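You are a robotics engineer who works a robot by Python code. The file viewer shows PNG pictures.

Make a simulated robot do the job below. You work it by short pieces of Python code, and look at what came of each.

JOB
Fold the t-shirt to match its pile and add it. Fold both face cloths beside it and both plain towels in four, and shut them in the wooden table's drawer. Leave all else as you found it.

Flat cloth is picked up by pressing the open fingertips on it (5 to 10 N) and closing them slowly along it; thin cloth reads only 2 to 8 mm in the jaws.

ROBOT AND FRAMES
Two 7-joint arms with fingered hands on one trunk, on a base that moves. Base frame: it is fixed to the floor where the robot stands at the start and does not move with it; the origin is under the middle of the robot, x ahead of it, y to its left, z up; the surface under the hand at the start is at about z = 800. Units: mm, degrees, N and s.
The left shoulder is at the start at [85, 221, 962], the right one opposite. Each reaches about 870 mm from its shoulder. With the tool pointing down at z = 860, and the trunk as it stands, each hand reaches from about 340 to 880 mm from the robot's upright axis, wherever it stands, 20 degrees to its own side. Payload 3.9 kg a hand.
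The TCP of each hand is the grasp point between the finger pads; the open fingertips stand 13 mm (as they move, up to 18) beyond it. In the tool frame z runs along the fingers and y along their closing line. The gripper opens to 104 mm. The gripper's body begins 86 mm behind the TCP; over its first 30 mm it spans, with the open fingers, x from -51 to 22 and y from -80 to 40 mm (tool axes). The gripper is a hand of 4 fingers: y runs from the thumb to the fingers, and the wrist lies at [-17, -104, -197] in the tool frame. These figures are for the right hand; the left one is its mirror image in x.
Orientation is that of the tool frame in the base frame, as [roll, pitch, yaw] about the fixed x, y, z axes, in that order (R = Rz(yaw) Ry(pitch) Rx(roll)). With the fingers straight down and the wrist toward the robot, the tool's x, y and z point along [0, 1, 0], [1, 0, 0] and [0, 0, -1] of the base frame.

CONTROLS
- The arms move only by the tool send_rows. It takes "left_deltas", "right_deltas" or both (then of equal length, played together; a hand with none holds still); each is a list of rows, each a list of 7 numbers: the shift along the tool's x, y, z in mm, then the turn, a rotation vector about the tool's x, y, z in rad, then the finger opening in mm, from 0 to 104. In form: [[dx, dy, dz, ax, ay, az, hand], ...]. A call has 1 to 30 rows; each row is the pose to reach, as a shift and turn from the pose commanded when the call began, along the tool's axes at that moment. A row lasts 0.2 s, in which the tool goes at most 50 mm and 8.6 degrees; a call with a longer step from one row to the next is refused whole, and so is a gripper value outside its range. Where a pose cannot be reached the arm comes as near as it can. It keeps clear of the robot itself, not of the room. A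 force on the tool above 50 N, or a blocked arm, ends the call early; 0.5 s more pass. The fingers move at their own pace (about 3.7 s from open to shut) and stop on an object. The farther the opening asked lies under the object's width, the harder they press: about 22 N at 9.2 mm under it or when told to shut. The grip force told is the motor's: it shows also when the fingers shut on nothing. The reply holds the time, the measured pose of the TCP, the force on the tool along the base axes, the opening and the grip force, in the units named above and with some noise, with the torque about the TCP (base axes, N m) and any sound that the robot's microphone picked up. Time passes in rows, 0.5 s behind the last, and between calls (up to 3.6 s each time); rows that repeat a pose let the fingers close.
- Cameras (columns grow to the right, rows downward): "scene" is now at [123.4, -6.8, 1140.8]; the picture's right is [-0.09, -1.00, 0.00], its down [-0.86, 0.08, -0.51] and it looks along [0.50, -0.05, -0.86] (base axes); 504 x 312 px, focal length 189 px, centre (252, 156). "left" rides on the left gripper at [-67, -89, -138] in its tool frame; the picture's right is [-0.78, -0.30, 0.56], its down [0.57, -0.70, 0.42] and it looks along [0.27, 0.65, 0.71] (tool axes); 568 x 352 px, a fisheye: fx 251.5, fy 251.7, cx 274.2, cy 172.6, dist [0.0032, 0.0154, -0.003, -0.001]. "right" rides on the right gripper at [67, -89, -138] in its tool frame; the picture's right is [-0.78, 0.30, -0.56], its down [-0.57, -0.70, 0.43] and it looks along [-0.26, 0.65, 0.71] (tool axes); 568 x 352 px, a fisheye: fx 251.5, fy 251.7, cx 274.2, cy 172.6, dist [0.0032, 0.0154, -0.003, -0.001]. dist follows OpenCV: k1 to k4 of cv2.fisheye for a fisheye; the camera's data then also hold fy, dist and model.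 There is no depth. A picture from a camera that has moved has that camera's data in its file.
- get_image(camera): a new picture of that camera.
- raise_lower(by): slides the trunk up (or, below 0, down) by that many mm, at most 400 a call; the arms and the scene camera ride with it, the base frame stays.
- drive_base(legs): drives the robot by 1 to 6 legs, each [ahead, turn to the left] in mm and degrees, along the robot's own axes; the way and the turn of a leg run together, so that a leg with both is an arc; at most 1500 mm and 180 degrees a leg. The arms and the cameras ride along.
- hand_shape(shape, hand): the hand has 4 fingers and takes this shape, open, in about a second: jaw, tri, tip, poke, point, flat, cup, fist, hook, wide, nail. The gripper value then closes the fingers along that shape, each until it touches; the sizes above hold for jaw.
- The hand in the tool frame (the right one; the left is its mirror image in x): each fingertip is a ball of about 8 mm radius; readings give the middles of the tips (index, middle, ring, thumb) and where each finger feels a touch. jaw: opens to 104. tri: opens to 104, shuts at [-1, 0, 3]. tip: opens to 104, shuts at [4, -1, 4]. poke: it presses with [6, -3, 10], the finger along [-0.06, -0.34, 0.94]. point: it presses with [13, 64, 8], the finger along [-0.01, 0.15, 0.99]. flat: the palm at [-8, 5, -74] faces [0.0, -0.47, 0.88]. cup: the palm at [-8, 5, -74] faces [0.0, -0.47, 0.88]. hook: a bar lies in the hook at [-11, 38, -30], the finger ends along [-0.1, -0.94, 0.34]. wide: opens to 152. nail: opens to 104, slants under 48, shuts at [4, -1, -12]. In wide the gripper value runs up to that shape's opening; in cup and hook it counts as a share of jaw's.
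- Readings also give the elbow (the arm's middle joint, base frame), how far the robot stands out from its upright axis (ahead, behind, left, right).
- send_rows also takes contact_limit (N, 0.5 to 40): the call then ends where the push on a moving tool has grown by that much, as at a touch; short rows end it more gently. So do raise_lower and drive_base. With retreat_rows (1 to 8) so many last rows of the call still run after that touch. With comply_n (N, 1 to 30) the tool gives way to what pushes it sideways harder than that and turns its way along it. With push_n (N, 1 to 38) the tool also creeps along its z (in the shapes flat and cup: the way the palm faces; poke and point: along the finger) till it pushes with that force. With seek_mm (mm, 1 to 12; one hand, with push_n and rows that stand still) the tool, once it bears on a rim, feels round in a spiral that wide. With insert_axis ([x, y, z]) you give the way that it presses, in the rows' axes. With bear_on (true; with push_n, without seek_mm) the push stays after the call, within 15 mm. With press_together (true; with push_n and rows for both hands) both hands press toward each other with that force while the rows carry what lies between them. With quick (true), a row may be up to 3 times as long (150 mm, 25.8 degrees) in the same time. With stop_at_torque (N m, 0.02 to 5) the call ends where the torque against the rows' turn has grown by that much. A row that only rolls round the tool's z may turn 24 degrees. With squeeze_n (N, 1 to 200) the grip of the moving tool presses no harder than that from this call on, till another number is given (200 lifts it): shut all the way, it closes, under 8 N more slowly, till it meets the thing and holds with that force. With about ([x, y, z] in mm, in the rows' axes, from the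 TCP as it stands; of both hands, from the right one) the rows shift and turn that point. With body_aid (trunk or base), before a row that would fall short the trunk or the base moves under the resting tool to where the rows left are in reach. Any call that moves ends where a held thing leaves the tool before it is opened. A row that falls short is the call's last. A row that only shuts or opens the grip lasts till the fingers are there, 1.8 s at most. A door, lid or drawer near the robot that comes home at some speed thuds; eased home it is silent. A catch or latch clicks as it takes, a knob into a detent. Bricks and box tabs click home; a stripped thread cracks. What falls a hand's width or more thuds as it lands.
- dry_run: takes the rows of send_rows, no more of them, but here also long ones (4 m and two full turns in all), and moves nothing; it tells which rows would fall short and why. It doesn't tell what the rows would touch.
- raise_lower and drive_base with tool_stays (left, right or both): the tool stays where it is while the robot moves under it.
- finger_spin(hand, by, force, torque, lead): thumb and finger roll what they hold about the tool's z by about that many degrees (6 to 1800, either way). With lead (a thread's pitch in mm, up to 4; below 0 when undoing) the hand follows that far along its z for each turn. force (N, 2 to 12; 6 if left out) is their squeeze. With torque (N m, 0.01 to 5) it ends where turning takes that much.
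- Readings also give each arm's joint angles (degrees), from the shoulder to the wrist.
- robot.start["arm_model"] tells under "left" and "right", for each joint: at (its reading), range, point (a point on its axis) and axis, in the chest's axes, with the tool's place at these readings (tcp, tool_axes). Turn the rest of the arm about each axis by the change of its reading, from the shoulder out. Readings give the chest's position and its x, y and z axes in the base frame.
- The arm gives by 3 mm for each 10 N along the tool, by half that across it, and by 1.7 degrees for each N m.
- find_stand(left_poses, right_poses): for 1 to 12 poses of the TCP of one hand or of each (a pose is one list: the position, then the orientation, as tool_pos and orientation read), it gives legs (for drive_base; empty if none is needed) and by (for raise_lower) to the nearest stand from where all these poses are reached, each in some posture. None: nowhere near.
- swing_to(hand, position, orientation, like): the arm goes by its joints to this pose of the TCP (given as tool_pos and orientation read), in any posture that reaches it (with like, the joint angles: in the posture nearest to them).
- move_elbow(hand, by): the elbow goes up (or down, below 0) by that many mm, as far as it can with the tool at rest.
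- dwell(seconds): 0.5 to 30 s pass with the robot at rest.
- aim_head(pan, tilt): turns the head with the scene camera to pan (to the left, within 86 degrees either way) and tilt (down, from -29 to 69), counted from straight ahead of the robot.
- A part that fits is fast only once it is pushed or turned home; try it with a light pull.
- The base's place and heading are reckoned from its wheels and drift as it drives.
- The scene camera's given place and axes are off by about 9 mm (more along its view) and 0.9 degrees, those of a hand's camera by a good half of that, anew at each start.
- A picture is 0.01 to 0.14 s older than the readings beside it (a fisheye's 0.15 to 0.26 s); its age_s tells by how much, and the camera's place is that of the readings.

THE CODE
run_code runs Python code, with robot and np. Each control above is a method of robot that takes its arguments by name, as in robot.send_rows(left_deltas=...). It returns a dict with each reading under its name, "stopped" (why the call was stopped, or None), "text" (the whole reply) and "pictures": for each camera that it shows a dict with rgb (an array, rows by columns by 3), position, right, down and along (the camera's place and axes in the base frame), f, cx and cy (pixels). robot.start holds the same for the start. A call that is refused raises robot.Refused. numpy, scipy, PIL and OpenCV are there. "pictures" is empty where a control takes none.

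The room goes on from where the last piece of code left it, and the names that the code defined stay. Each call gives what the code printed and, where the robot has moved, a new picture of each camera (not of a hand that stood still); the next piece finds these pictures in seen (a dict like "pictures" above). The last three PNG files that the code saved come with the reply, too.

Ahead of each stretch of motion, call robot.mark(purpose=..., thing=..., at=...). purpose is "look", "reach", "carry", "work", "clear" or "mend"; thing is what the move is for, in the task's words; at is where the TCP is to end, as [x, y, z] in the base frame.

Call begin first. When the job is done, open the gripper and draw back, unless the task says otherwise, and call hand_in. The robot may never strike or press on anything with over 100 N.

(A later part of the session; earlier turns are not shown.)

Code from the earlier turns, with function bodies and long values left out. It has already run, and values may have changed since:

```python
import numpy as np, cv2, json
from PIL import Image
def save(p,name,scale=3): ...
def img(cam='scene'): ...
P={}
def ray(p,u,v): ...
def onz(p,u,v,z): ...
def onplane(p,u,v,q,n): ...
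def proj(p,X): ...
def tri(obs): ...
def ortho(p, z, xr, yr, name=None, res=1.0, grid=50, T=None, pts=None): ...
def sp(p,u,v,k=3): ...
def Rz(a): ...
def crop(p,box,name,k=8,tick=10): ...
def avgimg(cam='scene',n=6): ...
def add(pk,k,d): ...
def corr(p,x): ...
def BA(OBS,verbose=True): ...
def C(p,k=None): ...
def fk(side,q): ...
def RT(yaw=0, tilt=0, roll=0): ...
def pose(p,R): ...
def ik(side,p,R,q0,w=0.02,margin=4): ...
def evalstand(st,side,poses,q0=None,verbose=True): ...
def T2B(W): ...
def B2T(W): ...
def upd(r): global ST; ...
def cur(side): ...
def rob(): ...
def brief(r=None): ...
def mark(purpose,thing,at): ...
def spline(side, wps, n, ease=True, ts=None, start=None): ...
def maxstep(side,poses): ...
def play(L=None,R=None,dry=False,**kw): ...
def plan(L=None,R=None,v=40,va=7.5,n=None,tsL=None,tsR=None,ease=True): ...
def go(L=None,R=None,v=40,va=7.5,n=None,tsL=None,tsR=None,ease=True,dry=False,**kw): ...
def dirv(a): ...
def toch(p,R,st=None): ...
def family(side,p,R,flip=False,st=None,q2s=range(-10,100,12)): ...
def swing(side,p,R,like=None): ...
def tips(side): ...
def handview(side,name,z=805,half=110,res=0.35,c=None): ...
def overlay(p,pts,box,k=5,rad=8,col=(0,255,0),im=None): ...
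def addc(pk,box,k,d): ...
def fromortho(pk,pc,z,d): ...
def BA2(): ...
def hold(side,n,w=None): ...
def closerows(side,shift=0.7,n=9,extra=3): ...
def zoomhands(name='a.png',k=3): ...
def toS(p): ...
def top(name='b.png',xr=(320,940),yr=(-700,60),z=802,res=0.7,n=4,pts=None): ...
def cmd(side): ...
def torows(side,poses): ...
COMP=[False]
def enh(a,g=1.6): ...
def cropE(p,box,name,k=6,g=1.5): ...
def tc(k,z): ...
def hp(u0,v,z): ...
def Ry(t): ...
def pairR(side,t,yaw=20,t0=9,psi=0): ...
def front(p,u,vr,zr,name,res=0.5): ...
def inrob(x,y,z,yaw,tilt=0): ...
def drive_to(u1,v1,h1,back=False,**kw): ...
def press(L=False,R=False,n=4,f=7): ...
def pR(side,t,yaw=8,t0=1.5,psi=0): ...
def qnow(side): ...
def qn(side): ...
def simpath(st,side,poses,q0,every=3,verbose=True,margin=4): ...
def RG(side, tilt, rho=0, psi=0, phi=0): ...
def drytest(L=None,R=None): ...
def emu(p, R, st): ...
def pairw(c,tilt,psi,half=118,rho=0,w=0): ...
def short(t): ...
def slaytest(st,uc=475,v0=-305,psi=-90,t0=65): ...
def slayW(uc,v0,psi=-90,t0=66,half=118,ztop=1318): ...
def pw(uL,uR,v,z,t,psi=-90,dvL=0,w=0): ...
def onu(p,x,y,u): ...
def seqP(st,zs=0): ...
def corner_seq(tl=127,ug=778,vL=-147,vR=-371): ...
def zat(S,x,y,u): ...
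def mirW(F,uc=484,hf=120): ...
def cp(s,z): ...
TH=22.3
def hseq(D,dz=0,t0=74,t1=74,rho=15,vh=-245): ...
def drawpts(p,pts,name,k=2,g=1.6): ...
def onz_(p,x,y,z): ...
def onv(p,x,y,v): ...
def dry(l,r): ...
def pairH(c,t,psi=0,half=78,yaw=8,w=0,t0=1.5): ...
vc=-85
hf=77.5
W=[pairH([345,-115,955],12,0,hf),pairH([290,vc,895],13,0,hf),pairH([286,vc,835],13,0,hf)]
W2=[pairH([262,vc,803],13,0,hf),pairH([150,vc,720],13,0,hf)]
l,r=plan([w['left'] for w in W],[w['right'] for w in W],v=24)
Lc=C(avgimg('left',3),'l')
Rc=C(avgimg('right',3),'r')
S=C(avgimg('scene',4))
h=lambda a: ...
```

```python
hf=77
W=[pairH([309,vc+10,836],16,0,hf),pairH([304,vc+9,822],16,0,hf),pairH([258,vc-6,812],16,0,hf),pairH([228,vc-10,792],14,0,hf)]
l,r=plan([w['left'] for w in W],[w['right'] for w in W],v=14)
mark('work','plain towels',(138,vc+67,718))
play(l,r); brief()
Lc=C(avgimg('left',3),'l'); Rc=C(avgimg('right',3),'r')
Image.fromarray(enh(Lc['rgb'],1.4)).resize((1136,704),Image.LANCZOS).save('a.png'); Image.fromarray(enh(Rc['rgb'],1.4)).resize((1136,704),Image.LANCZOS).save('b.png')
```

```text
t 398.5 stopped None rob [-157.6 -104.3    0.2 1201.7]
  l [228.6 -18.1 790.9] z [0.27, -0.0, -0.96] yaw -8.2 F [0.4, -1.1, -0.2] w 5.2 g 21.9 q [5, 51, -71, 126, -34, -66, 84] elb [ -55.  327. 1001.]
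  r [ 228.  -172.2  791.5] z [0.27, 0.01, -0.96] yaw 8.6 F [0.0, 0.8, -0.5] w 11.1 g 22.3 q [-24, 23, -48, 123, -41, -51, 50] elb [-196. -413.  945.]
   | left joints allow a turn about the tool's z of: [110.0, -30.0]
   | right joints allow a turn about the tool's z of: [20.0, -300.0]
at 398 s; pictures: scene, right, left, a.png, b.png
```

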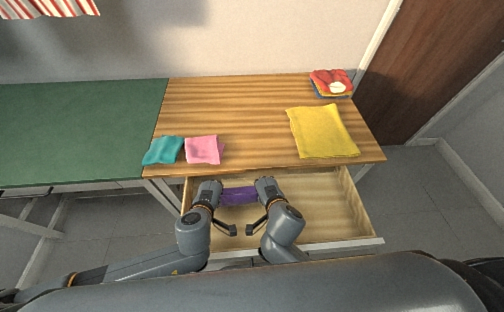

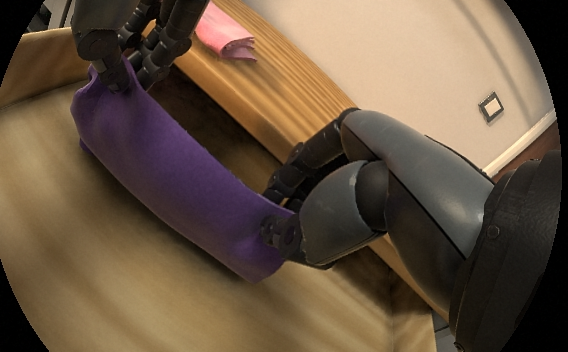

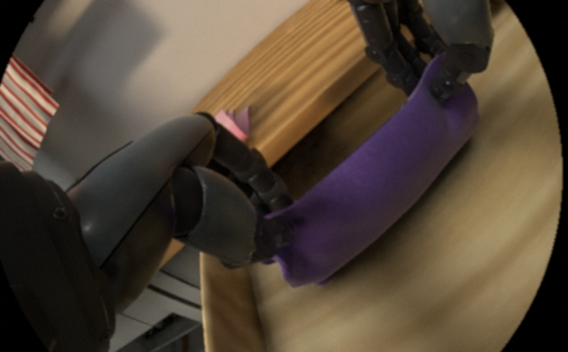

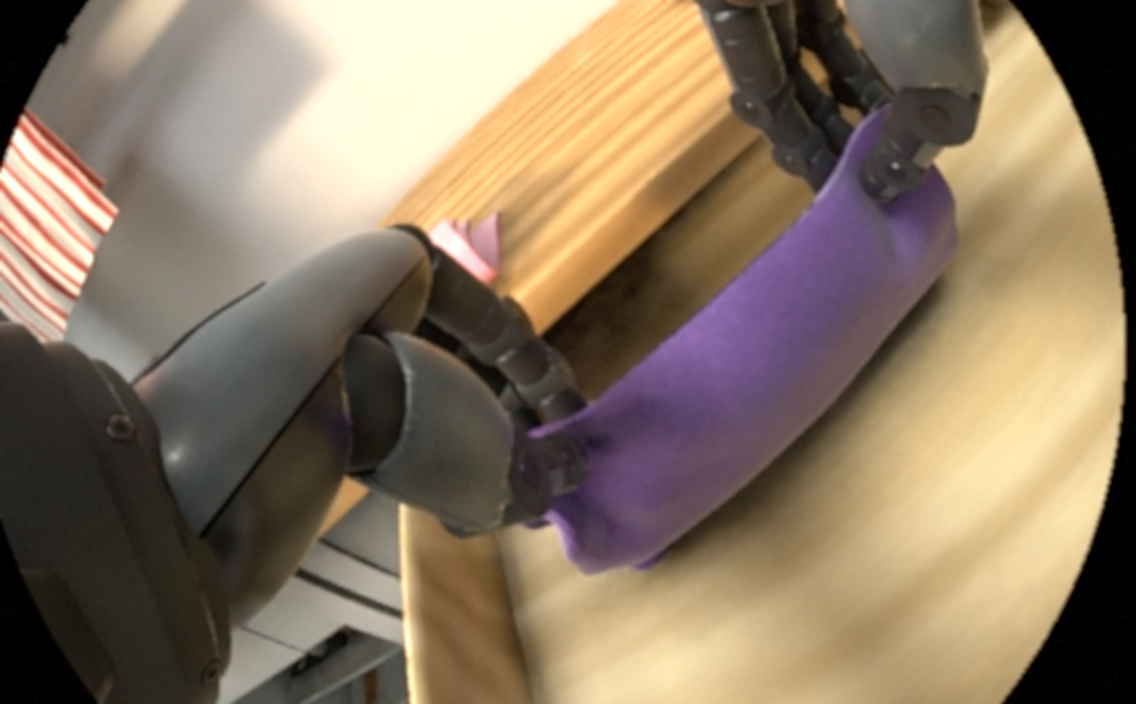

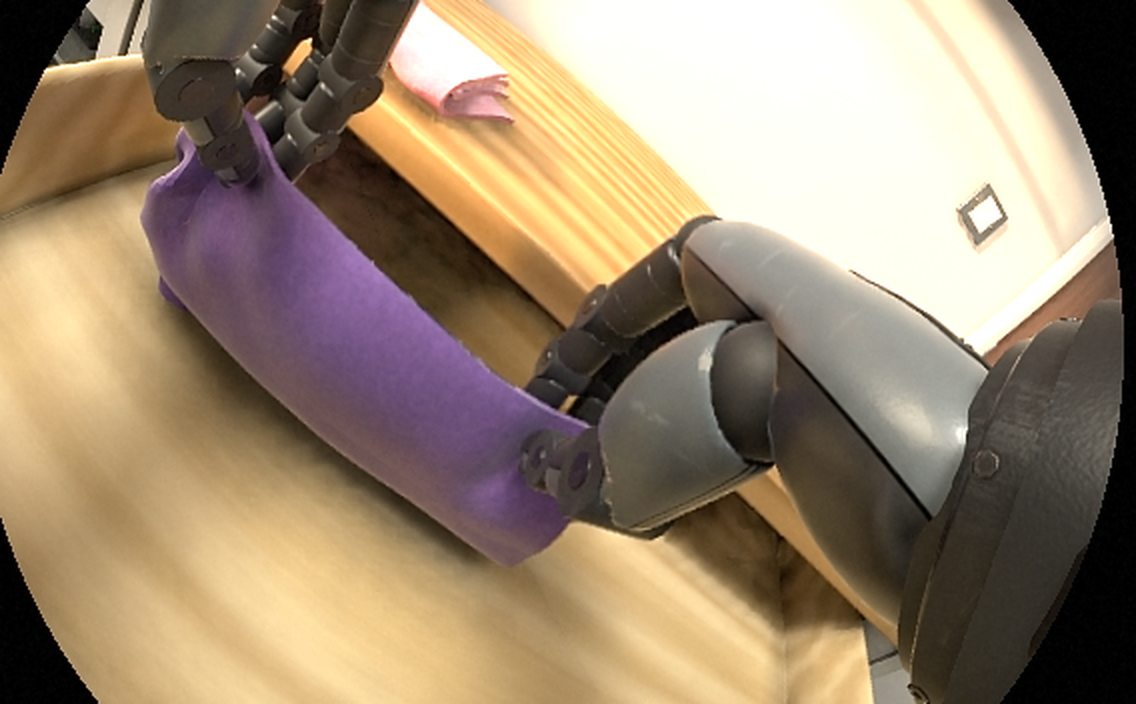

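```python
for nm,o in (('tip',[(Lc,648,567),(Rc,163,292)]),('kink',[(Lc,586,572),(Rc,141,215)])):
    X,e=tri([(p,h(x),h(y)) for p,x,y in o]); print(nm,B2T(X).round(1),e)
print(onz_(Lc,h(648),h(567),686),onz_(Rc,h(163),h(292),686))
Lc=C(avgimg('left',8),'l'); Rc=C(avgimg('right',8),'r'); S=C(avgimg('scene',8))
cropE(Lc,(250,220,370,310),'a.png',8,2.0); cropE(Rc,(55,50,175,190),'b.png',7,2.0); cropE(S,(200,170,280,220),'c.png',12,1.6)
```

```text
tip [248.   16.5 663.5] [3.3, 3.3]
kink [225.8  21.5 725.7] [3.0, 3.0]
[230.2   8.  686. ] [237.4   3.5 686. ]
at 398 s; pictures: a.png, b.png, c.png
```

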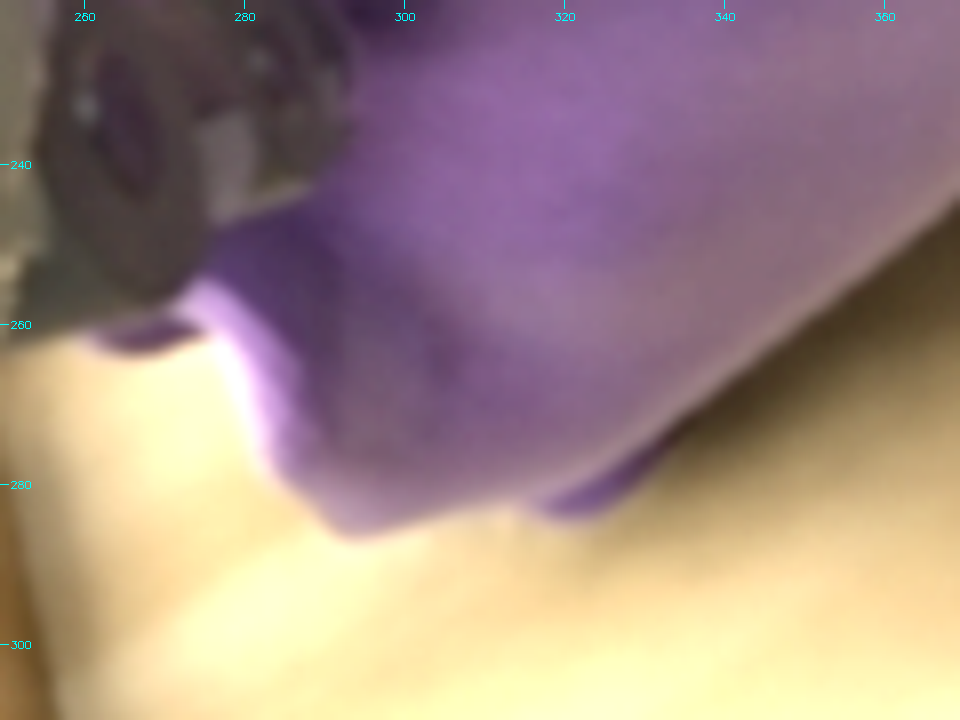

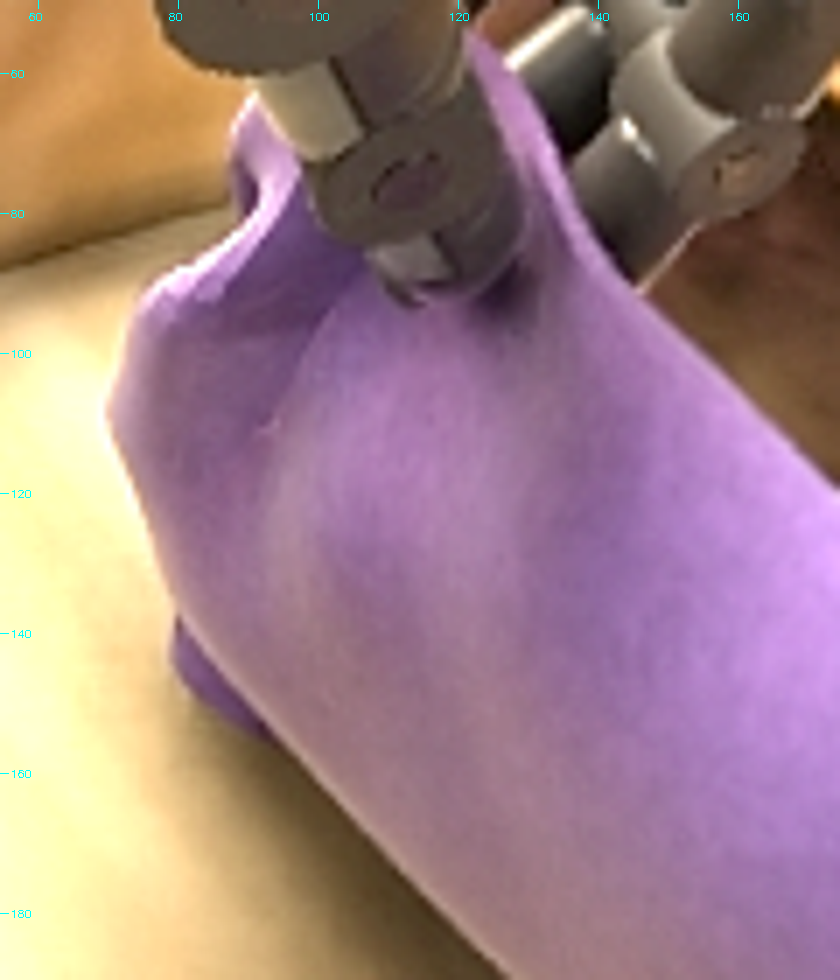

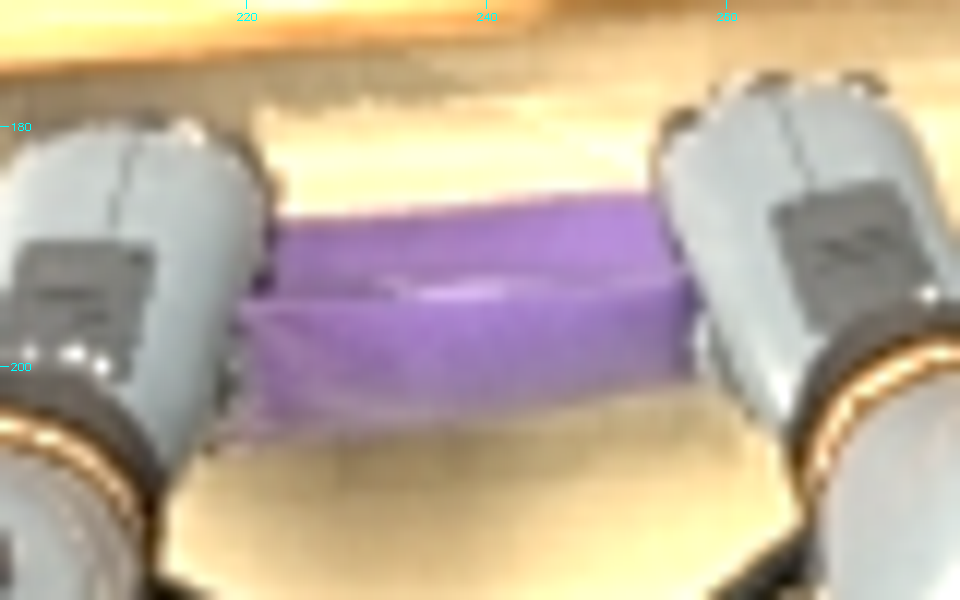

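```python
W=[pairH([226,vc-52,797],14,0,hf)]
mark('mend','plain towels',W[0]['left'][0])
go([w['left'] for w in W],[w['right'] for w in W],v=12); brief()
Lc=C(avgimg('left',5),'l'); Rc=C(avgimg('right',5),'r')
cropE(Lc,(230,160,420,330),'a.png',5,2.0); cropE(Rc,(40,40,320,320),'b.png',3,1.8)
```

```text
t 400.1 stopped None rob [-157.6 -104.3    0.2 1202.1]
  l [226.  -60.3 797.2] z [0.26, -0.0, -0.97] yaw -8.0 F [0.1, -0.8, -0.4] w 5.2 g 21.8 q [8, 43, -74, 124, -34, -72, 81] elb [-42. 294. 974.]
  r [ 225.7 -213.6  796.7] z [0.27, 0.01, -0.96] yaw 8.2 F [-0.1, 0.8, -0.6] w 11.1 g 22.4 q [-27, 28, -43, 127, -37, -49, 49] elb [-209. -439.  962.]
   | left joints allow a turn about the tool's z of: [120.0, -30.0]
   | right joints allow a turn about the tool's z of: [20.0, -300.0]
at 400 s; pictures: scene, right, left, a.png, b.png
```

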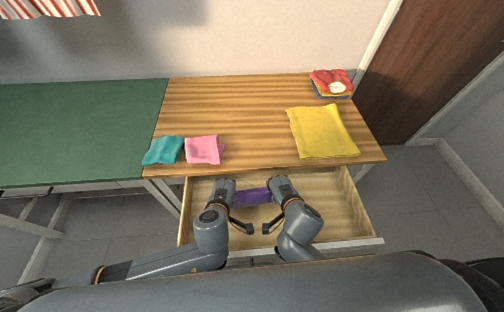

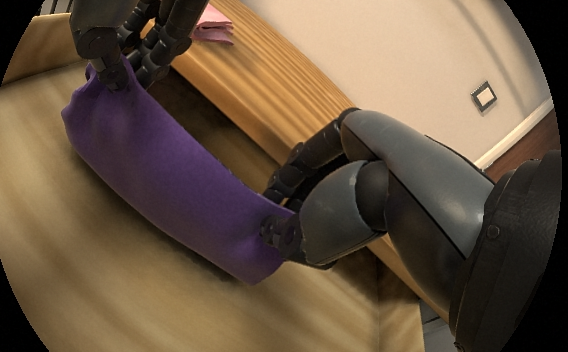

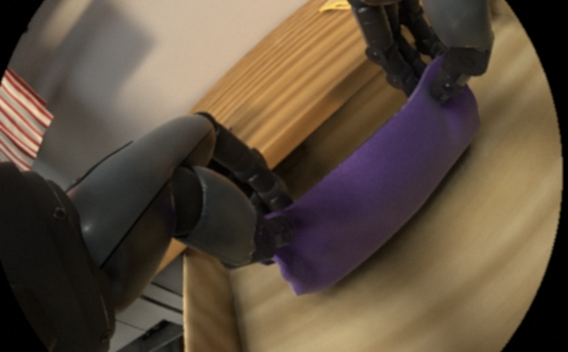

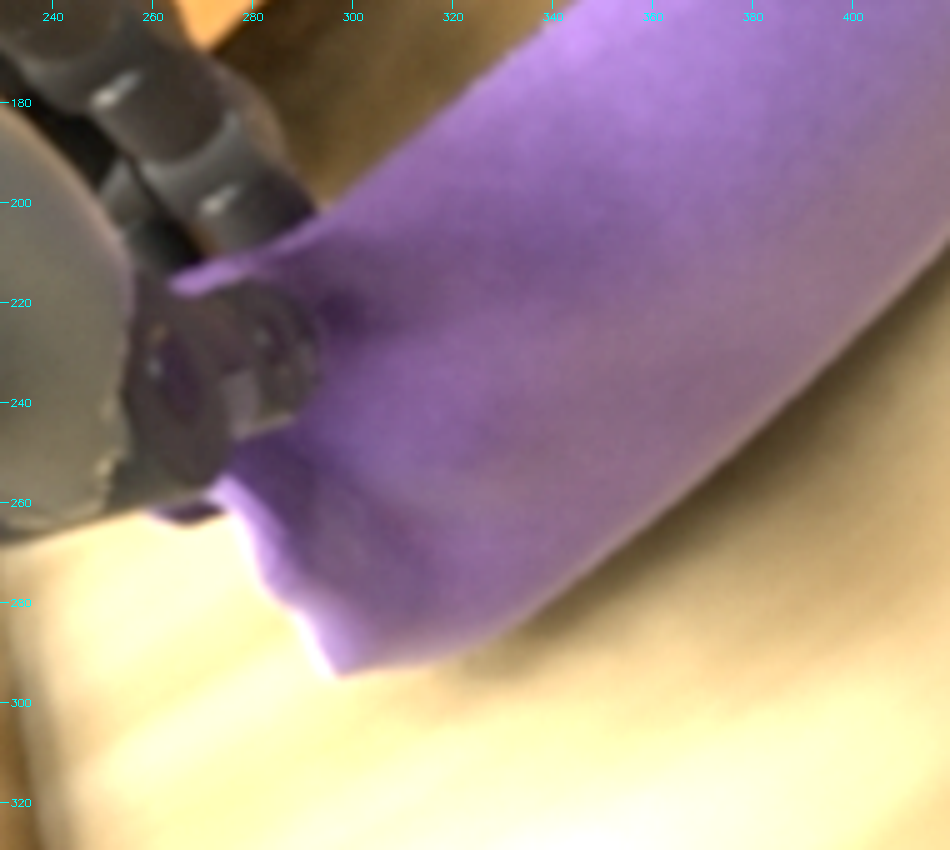

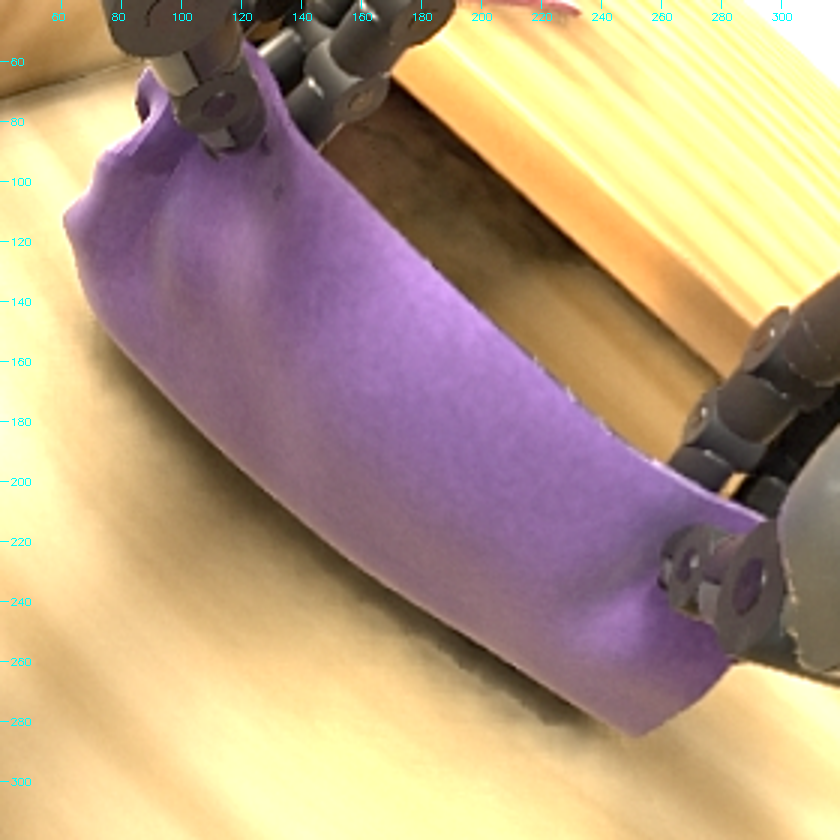

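```python
W=[pairH([182,-118,768],12,0,hf),pairH([142,-106,724],9,0,hf)]
mark('work','plain towels',W[-1]['left'][0])
l,r=plan([w['left'] for w in W],[w['right'] for w in W],v=16); print(dry(l,r))
play(l,r); brief()
Lc=C(avgimg('left',4),'l'); Rc=C(avgimg('right',4),'r')
Image.fromarray(enh(Lc['rgb'],1.6)).resize((1136,704),Image.LANCZOS).save('a.png'); Image.fromarray(enh(Rc['rgb'],1.6)).resize((1136,704),Image.LANCZOS).save('b.png')
S=C(avgimg('scene',4)); cropE(S,(170,160,310,275),'c.png',7,1.3)
```

```text
every row is in reach
t 402.6 stopped None rob [-157.6 -104.3    0.2 1202.5]
  l [142.1 -28.6 724.3] z [0.19, -0.0, -0.98] yaw -8.2 F [0.7, -1.9, 0.6] w 5.2 g 21.6 q [-2, 49, -79, 120, -45, -65, 92] elb [-93. 319. 992.]
  r [ 142.2 -183.6  723.8] z [0.19, -0.0, -0.98] yaw 8.2 F [0.1, 1.8, 0.0] w 10.7 g 22.1 q [-37, 26, -48, 118, -53, -42, 60] elb [-258. -417.  981.]
   | left joints allow a turn about the tool's z of: [130.0, -40.0]
   | right joints allow a turn about the tool's z of: [30.0, -280.0]
at 403 s; pictures: scene, right, left, a.png, b.png, c.png
```

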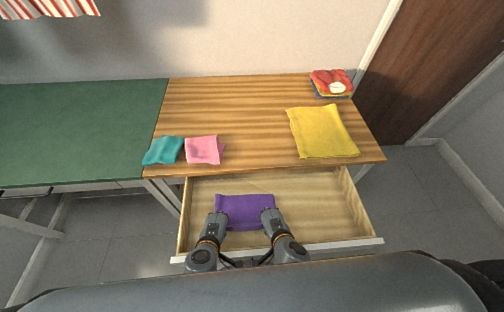

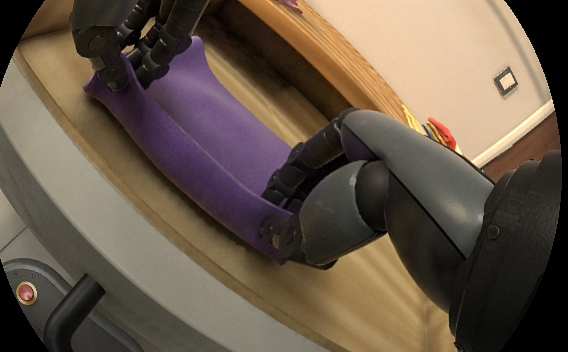

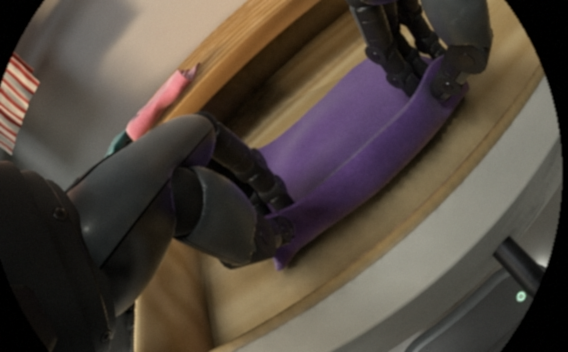

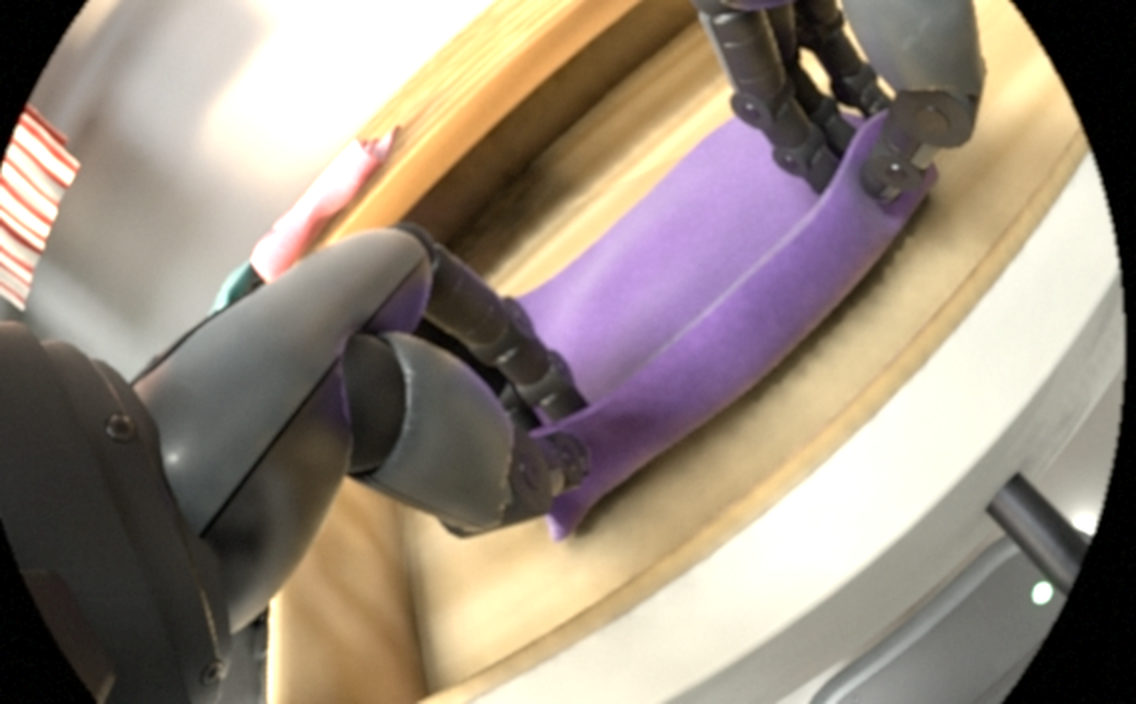

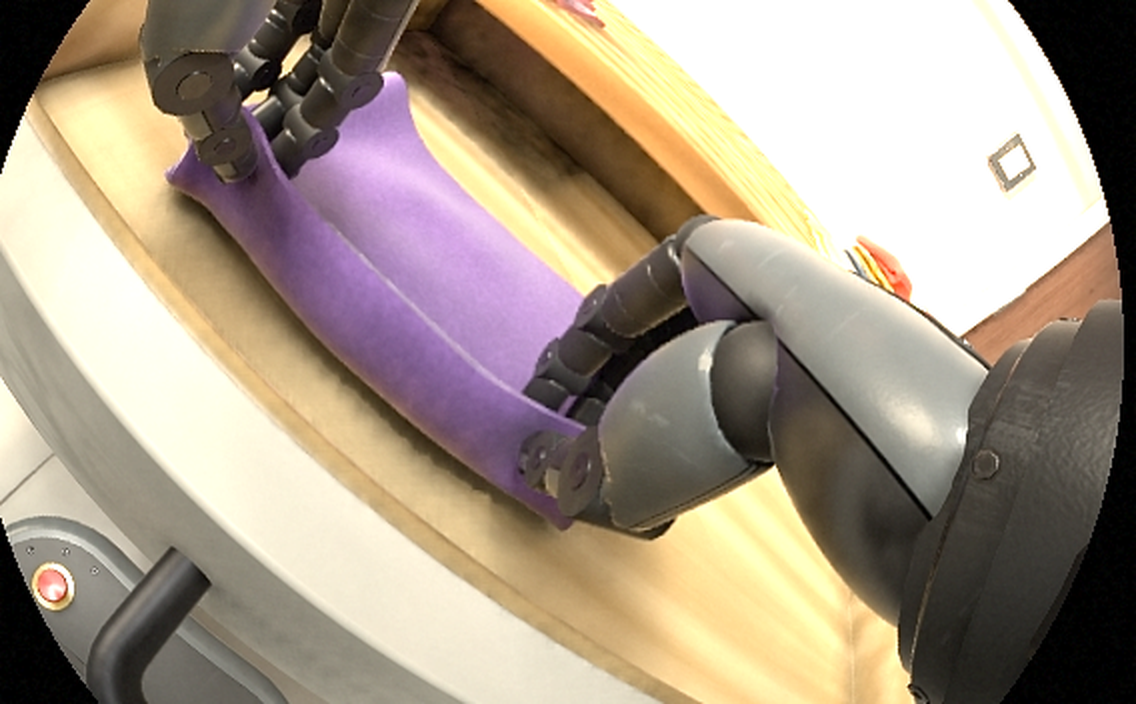

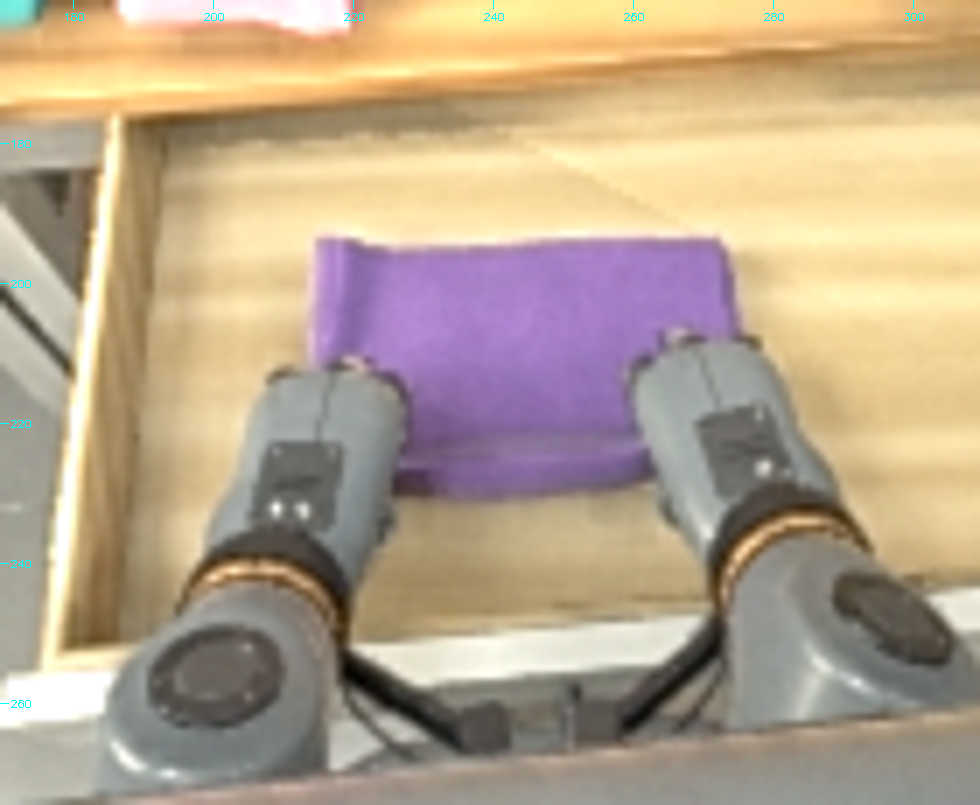

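```python
pl,Rl=cur('left')
def intool(p,x,y,side,x0=0):
    pt,Rt=cur(side); X=B2T(onplane(p,x,y,T2B(pt+x0*Rt[:,0]),Rz(TH)@Rt[:,0])); return (Rt.T@(X-pt)).round(), X.round()
for px in ((222,180),(198,142),(183,125),(152,105),(143,70),(141,25),(300,170),(338,145),(381,95),(415,10),(252,108)):
    print(px,*intool(Rc,h(px[0]),h(px[1]),'left'))
print('inner wall top',[onz_(Rc,h(x),h(y),760).round().tolist() for x,y in ((40,100),(200,320),(500,590))])
print('panel inner top',[onz_(Rc,h(x),h(y),767).round().tolist() for x,y in ((30,125),(200,350),(500,612))])
print('panel outer top',[onz_(Rc,h(x),h(y),767).round().tolist() for x,y in ((10,270),(200,500),(440,700))])
print('bulge',[onz_(Rc,h(x),h(y),700).round().tolist() for x,y in ((300,325),(400,420),(500,495))])
print('ridge top',[onz_(Rc,h(x),h(y),728).round().tolist() for x,y in ((330,225),(400,292),(480,368))])
```

```text
(222, 180) [ 0.  1. 19.] [146. -29. 706.]
(198, 142) [  0. -12.  -6.] [130. -27. 728.]
(183, 125) [  0. -18. -16.] [122. -26. 737.]
(152, 105) [  0. -29. -29.] [109. -24. 747.]
(143, 70) [  0. -32. -42.] [103. -24. 760.]
(141, 25) [ -0. -34. -57.] [ 99. -24. 774.]
(300, 170) [-0. 42. 33.] [189. -35. 699.]
(338, 145) [-0. 61. 25.] [207. -37. 711.]
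(381, 95) [ 0. 76. -1.] [216. -39. 739.]
(415, 10) [  0.  71. -47.] [202. -38. 784.]
(252, 108) [  0.   9. -14.] [148. -30. 739.]
inner wall top [[72.0, -25.0, 760.0], [69.0, -98.0, 760.0], [68.0, -171.0, 760.0]]
panel inner top [[63.0, -42.0, 767.0], [62.0, -106.0, 767.0], [61.0, -169.0, 767.0]]
panel outer top [[44.0, -74.0, 767.0], [45.0, -122.0, 767.0], [42.0, -166.0, 767.0]]
bulge [[129.0, -94.0, 700.0], [129.0, -141.0, 700.0], [131.0, -185.0, 700.0]]
ridge top [[146.0, -80.0, 728.0], [146.0, -113.0, 728.0], [144.0, -149.0, 728.0]]
at 403 s; pictures: none, as the robot has not moved
```

```python
W=[pairH([135,-106,722],21,0,76.5),pairH([129,-106,733],21,0,76.5,w=22),pairH([126,-106,752],21,0,76.5,w=28),pairH([150,-106,800],18,0,78,w=32)]
l=spline('left',[w['left'] for w in W],14,False,[.22,.58,.78,1]); r=spline('right',[w['right'] for w in W],14,False,[.22,.58,.78,1])
print(dry(l,r))
mark('clear','plain towels',W[-1]['left'][0])
play(l,r); brief()
Lc=C(avgimg('left',4),'l'); Rc=C(avgimg('right',4),'r')
Image.fromarray(enh(Lc['rgb'],1.6)).resize((1136,704),Image.LANCZOS).save('a.png'); Image.fromarray(enh(Rc['rgb'],1.6)).resize((1136,704),Image.LANCZOS).save('b.png')
```

```text
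every row is in reach
t 405.9 stopped None rob [-157.7 -104.2    0.2 1202.2]
  l [150.6 -27.2 798.9] z [0.33, -0.0, -0.94] yaw -8.7 F [-0.3, 0.3, -0.2] w 31.8 g 0.1 q [-3, 53, -79, 130, -53, -70, 90] elb [ -99.  332. 1005.]
  r [ 150.4 -184.5  799.4] z [0.33, 0.0, -0.94] yaw 8.4 F [0.7, -0.5, -0.4] w 31.1 g 0.1 q [-44, 26, -48, 128, -62, -39, 60] elb [-288. -411. 1002.]
   | left joints allow a turn about the tool's z of: [150.0, -40.0]
   | right joints allow a turn about the tool's z of: [20.0, -290.0]
at 406 s; pictures: scene, right, left, a.png, b.png
```

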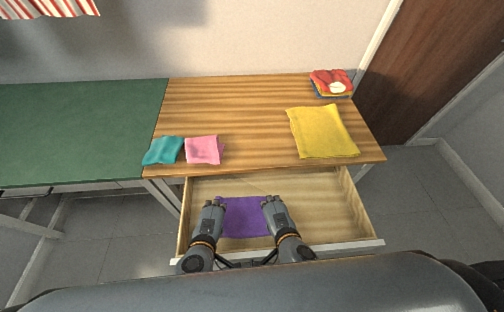

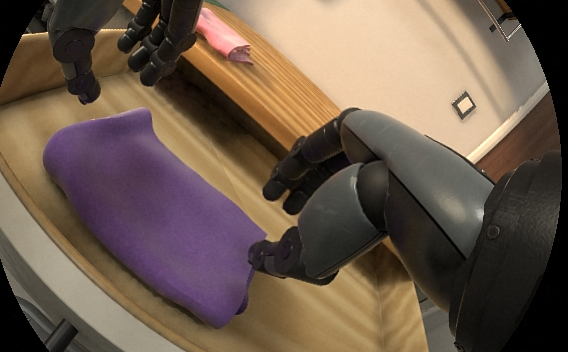

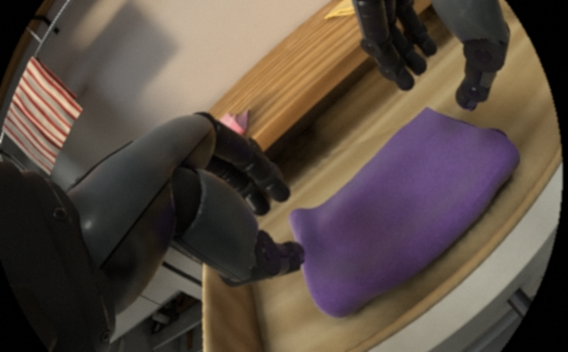

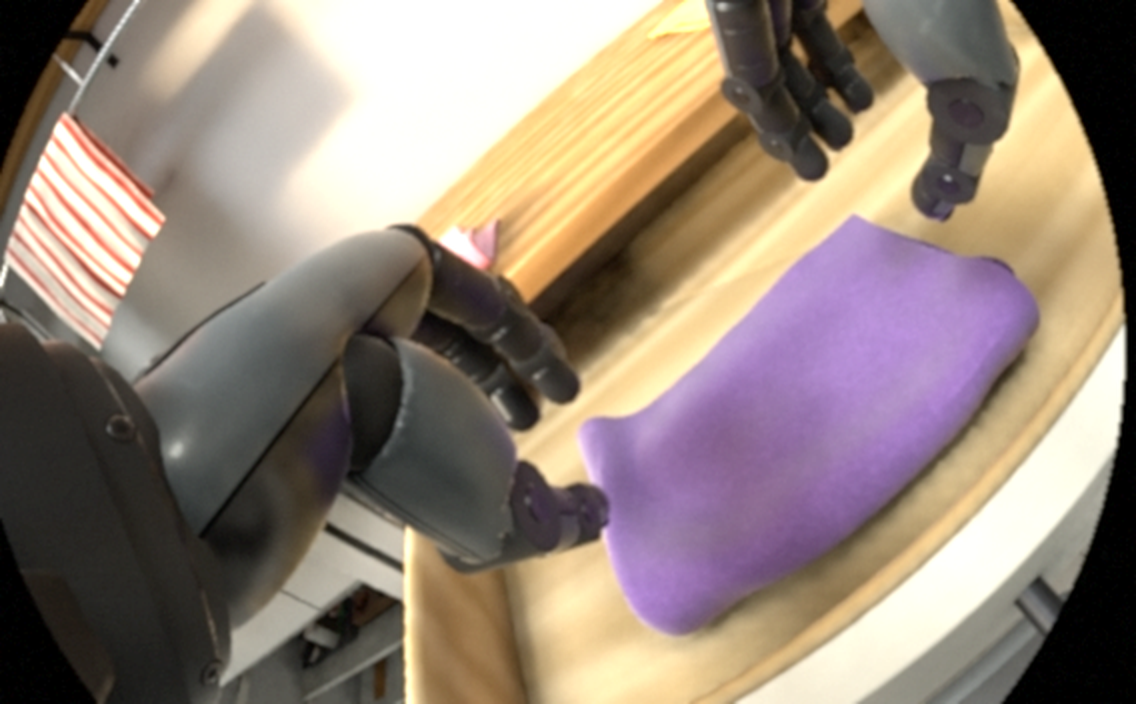

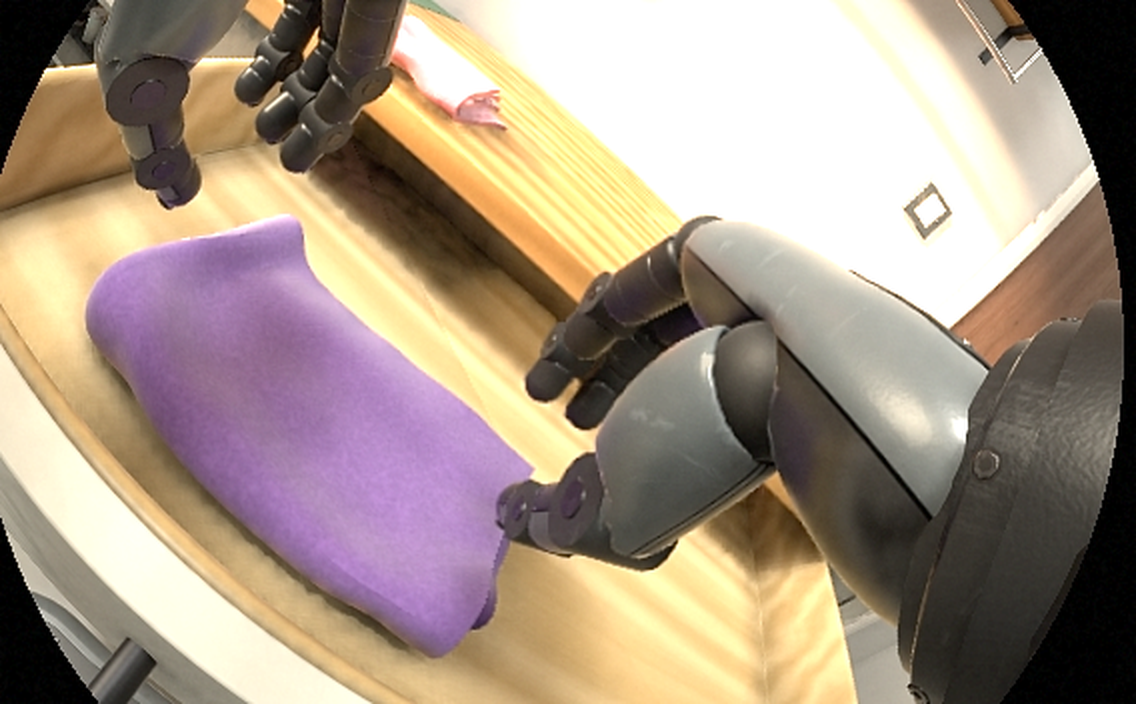

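```python
def yseq(st,vc=-375):
    W=[pairH([330,-330,900],8,-10,88),pairH([495,-462,880],0,0,90),pairH([495,-462,815],0,0,90),pairH([480,-455,975],8,0,90),pairH([309,vc-30,836],16,0,90),pairH([230,vc,795],14,0,90),pairH([135,vc,722],21,0,90),pairH([150,vc,800],18,0,90)]
    return {sd:spline(sd,[(*emu(w[sd][0],w[sd][1],st),0) for w in W],30,False,np.array([4,8,10,14,20,23,27,30])/30) for sd in('left','right')}
u0,v0,h0,z0=rob()
for hd,zc in ((-20,1202),(-26,1202),(-32,1202),(-26,1150),(-32,1150)):
    ps=yseq((u0,v0,hd,zc)); print(hd,zc,short(drytest(ps['left'],ps['right'])))
```

```text
-20 1202 every row is in reach
-26 1202 every row is in reach
-32 1202 right hand would fall short: row 8, 9, 10, 11 (row 8: the arm is stretched; short by 6.0 mm and 1.0 degrees; another posture of the arm reaches the la
-26 1150 every row is in reach
-32 1150 right hand would fall short: row 10 (row 10: the arm is stretched; short by 31.0 mm and 0.0 degrees; another posture of the arm reaches the last pose;
at 406 s; pictures: scene
```

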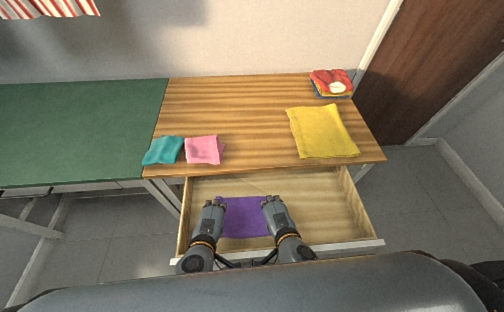

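```python
mark('reach','plain towels',(495,-372,816))
upd(robot.drive_base(legs=[[0,-22]]))
print(rob())
S=C(avgimg('scene',5)); P['g0']=S
a=ortho(S,806,(300,700),(-700,-280),None,T=T2B,res=0.7)
W=[pairH([300,-360,890],10,-8,86,w=42),pairH([470,-455,895],2,0,90,w=50),pairH([494,-462,872],0,0,90,w=50)]
l,r=plan([w['left'] for w in W],[w['right'] for w in W],v=40); t=dry(l,r); print(len(l),t)
if 'every' in t: play(l,r)
brief()
Lc=C(avgimg('left',3),'l'); Rc=C(avgimg('right',3),'r')
b=ortho(Lc,808,(300,680),(-610,-310),None,T=T2B,res=0.6,grid=20,pts=tips('left')); c=ortho(Rc,808,(300,680),(-610,-310),None,T=T2B,res=0.6,grid=20,pts=tips('right'))
Image.fromarray(enh(np.hstack([b,c]),1.0)).save('b.png'); Image.fromarray(a).save('a.png')
```

```text
[-160.  -103.6  -22.2 1202.2]
17 every row is in reach
t 411.6 stopped None rob [-160.  -103.6  -22.1 1202. ]
  l [ 494.1 -372.   872.3] z [0.03, -0.0, -1.0] yaw -8.0 F [-0.2, 0.2, -0.1] w 49.2 g 0.0 q [55, 11, -53, 64, 13, -76, 71] elb [ 227.  -31. 1050.]
  r [ 494.4 -552.   871.8] z [0.02, 0.0, -1.0] yaw 7.9 F [0.2, -0.8, -0.4] w 48.8 g 0.0 q [55, 25, -33, 51, 54, -54, -11] elb [  49. -495. 1080.]
   | left joints allow a turn about the tool's z of: [90.0, -40.0]
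   | right joints allow a turn about the tool's z of: [20.0, -10.0]
at 412 s; pictures: scene, right, left, b.png, a.png
```

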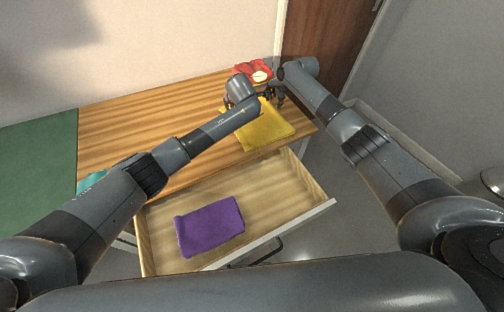

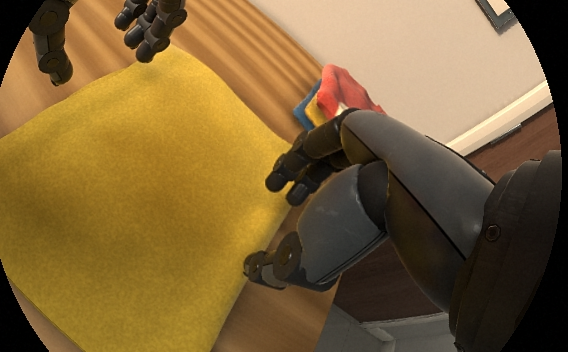

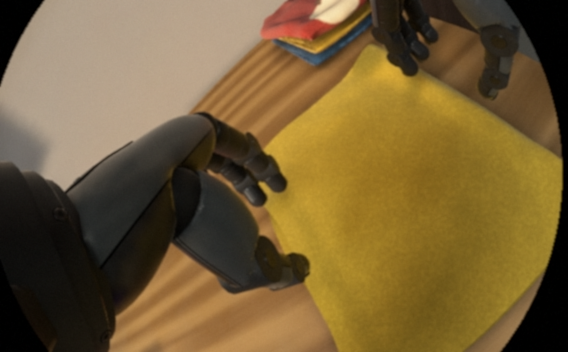

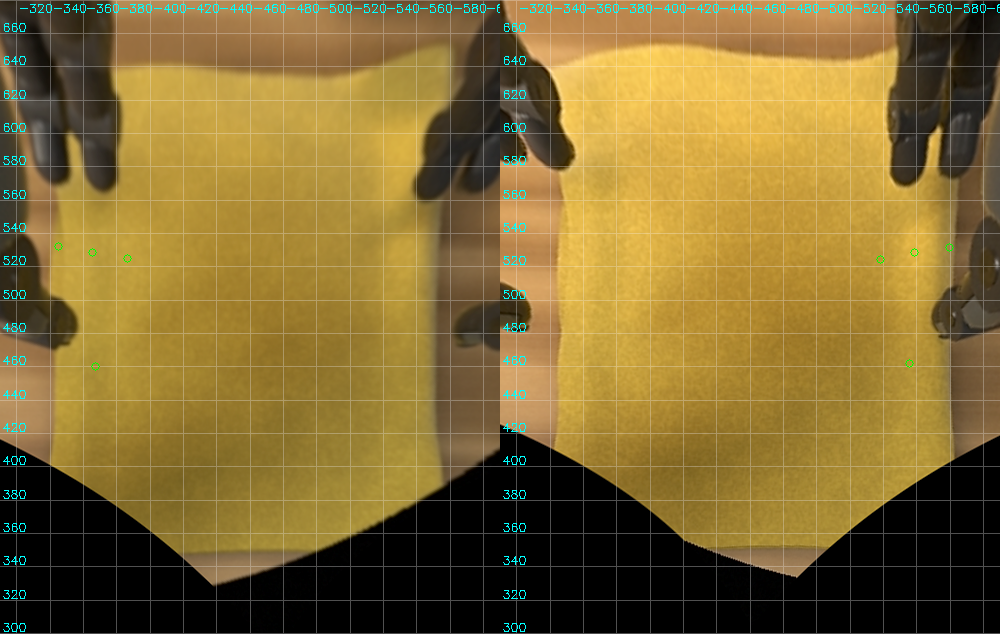

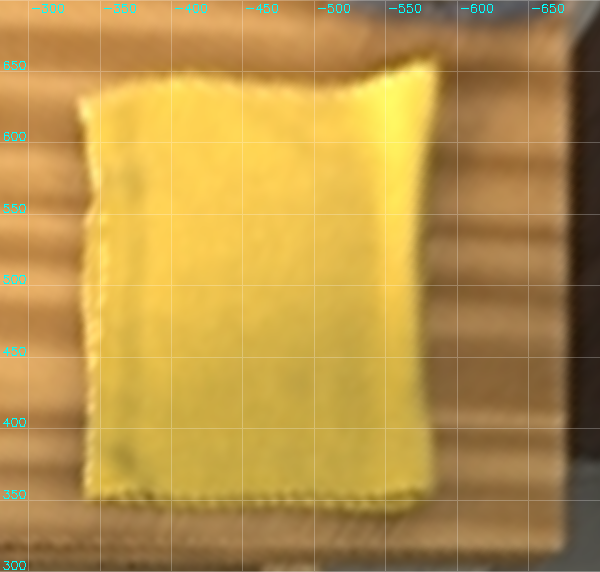

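```python
S=C(avgimg('scene',6)); a=ortho(S,700,(50,350),(-300,110),None,T=T2B,res=0.5); Image.fromarray(enh(a,1.2)).save('b.png')
RLp,RRp=pR('left',0,8,2,0),pR('right',0,8,1,0)
go([([493,-377,822],RLp,50)],[([496,-560,826],RRp,50)],v=22)
mark('work','plain towels',(493,-377,816))
press(True,True,5,8); brief()
play(closerows('left',0,10),closerows('right',0,10),push_n=8); brief()
Lc=C(avgimg('left',2),'l'); Rc=C(avgimg('right',2),'r')
o=Image.new('RGB',(1136,704))
o.paste(Image.fromarray(enh(Lc['rgb'],1.3)).crop((230,0,514,352)).resize((568,704),Image.LANCZOS),(0,0)); o.paste(Image.fromarray(enh(Rc['rgb'],1.3)).crop((40,0,324,352)).resize((568,704),Image.LANCZOS),(568,0)); o.save('a.png')
```

```text
t 414.0 stopped None rob [-160.  -103.6  -22.1 1202.3]
  l [ 492.6 -377.6  814.8] z [0.03, -0.01, -1.0] yaw -8.0 F [-0.5, 1.4, 6.6] w 49.6 g 0.1 q [53, 7, -56, 54, 11, -67, 74] elb [ 212.  -45. 1039.]
  r [ 496.1 -559.7  820.8] z [0.03, 0.0, -1.0] yaw 7.8 F [0.9, -1.4, 6.9] w 50.0 g 0.1 q [59, 20, -34, 34, 59, -46, -20] elb [  69. -470. 1086.]
   | left_mean force: [-0.17, 0.9, 3.48]
   | right_mean force: [0.21, -0.72, 3.66]
   | left joints allow a turn about the tool's z of: [80.0, -30.0]
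   | right joints allow a turn about the tool's z of: [20.0, 0.0]
t 417.6 stopped None rob [-160.  -103.6  -22.1 1202.2]
  l [ 492.  -379.1  813.7] z [0.04, -0.02, -1.0] yaw -8.2 F [2.1, -1.3, 8.7] w 13.7 g 22.0 q [53, 7, -56, 54, 10, -66, 75] elb [ 211.  -45. 1039.]
  r [ 498.1 -558.   820.1] z [0.04, 0.0, -1.0] yaw 8.0 F [1.8, 1.7, 8.2] w 15.9 g 22.1 q [59, 19, -34, 34, 59, -46, -21] elb [  70. -468. 1087.]
   | left_mean force: [1.28, -0.84, 7.47]
   | right_mean force: [0.98, 0.99, 7.63]
   | left joints allow a turn about the tool's z of: [80.0, -30.0]
   | right joints allow a turn about the tool's z of: [20.0, 0.0]
at 418 s; pictures: scene, right, left, b.png, a.png
```

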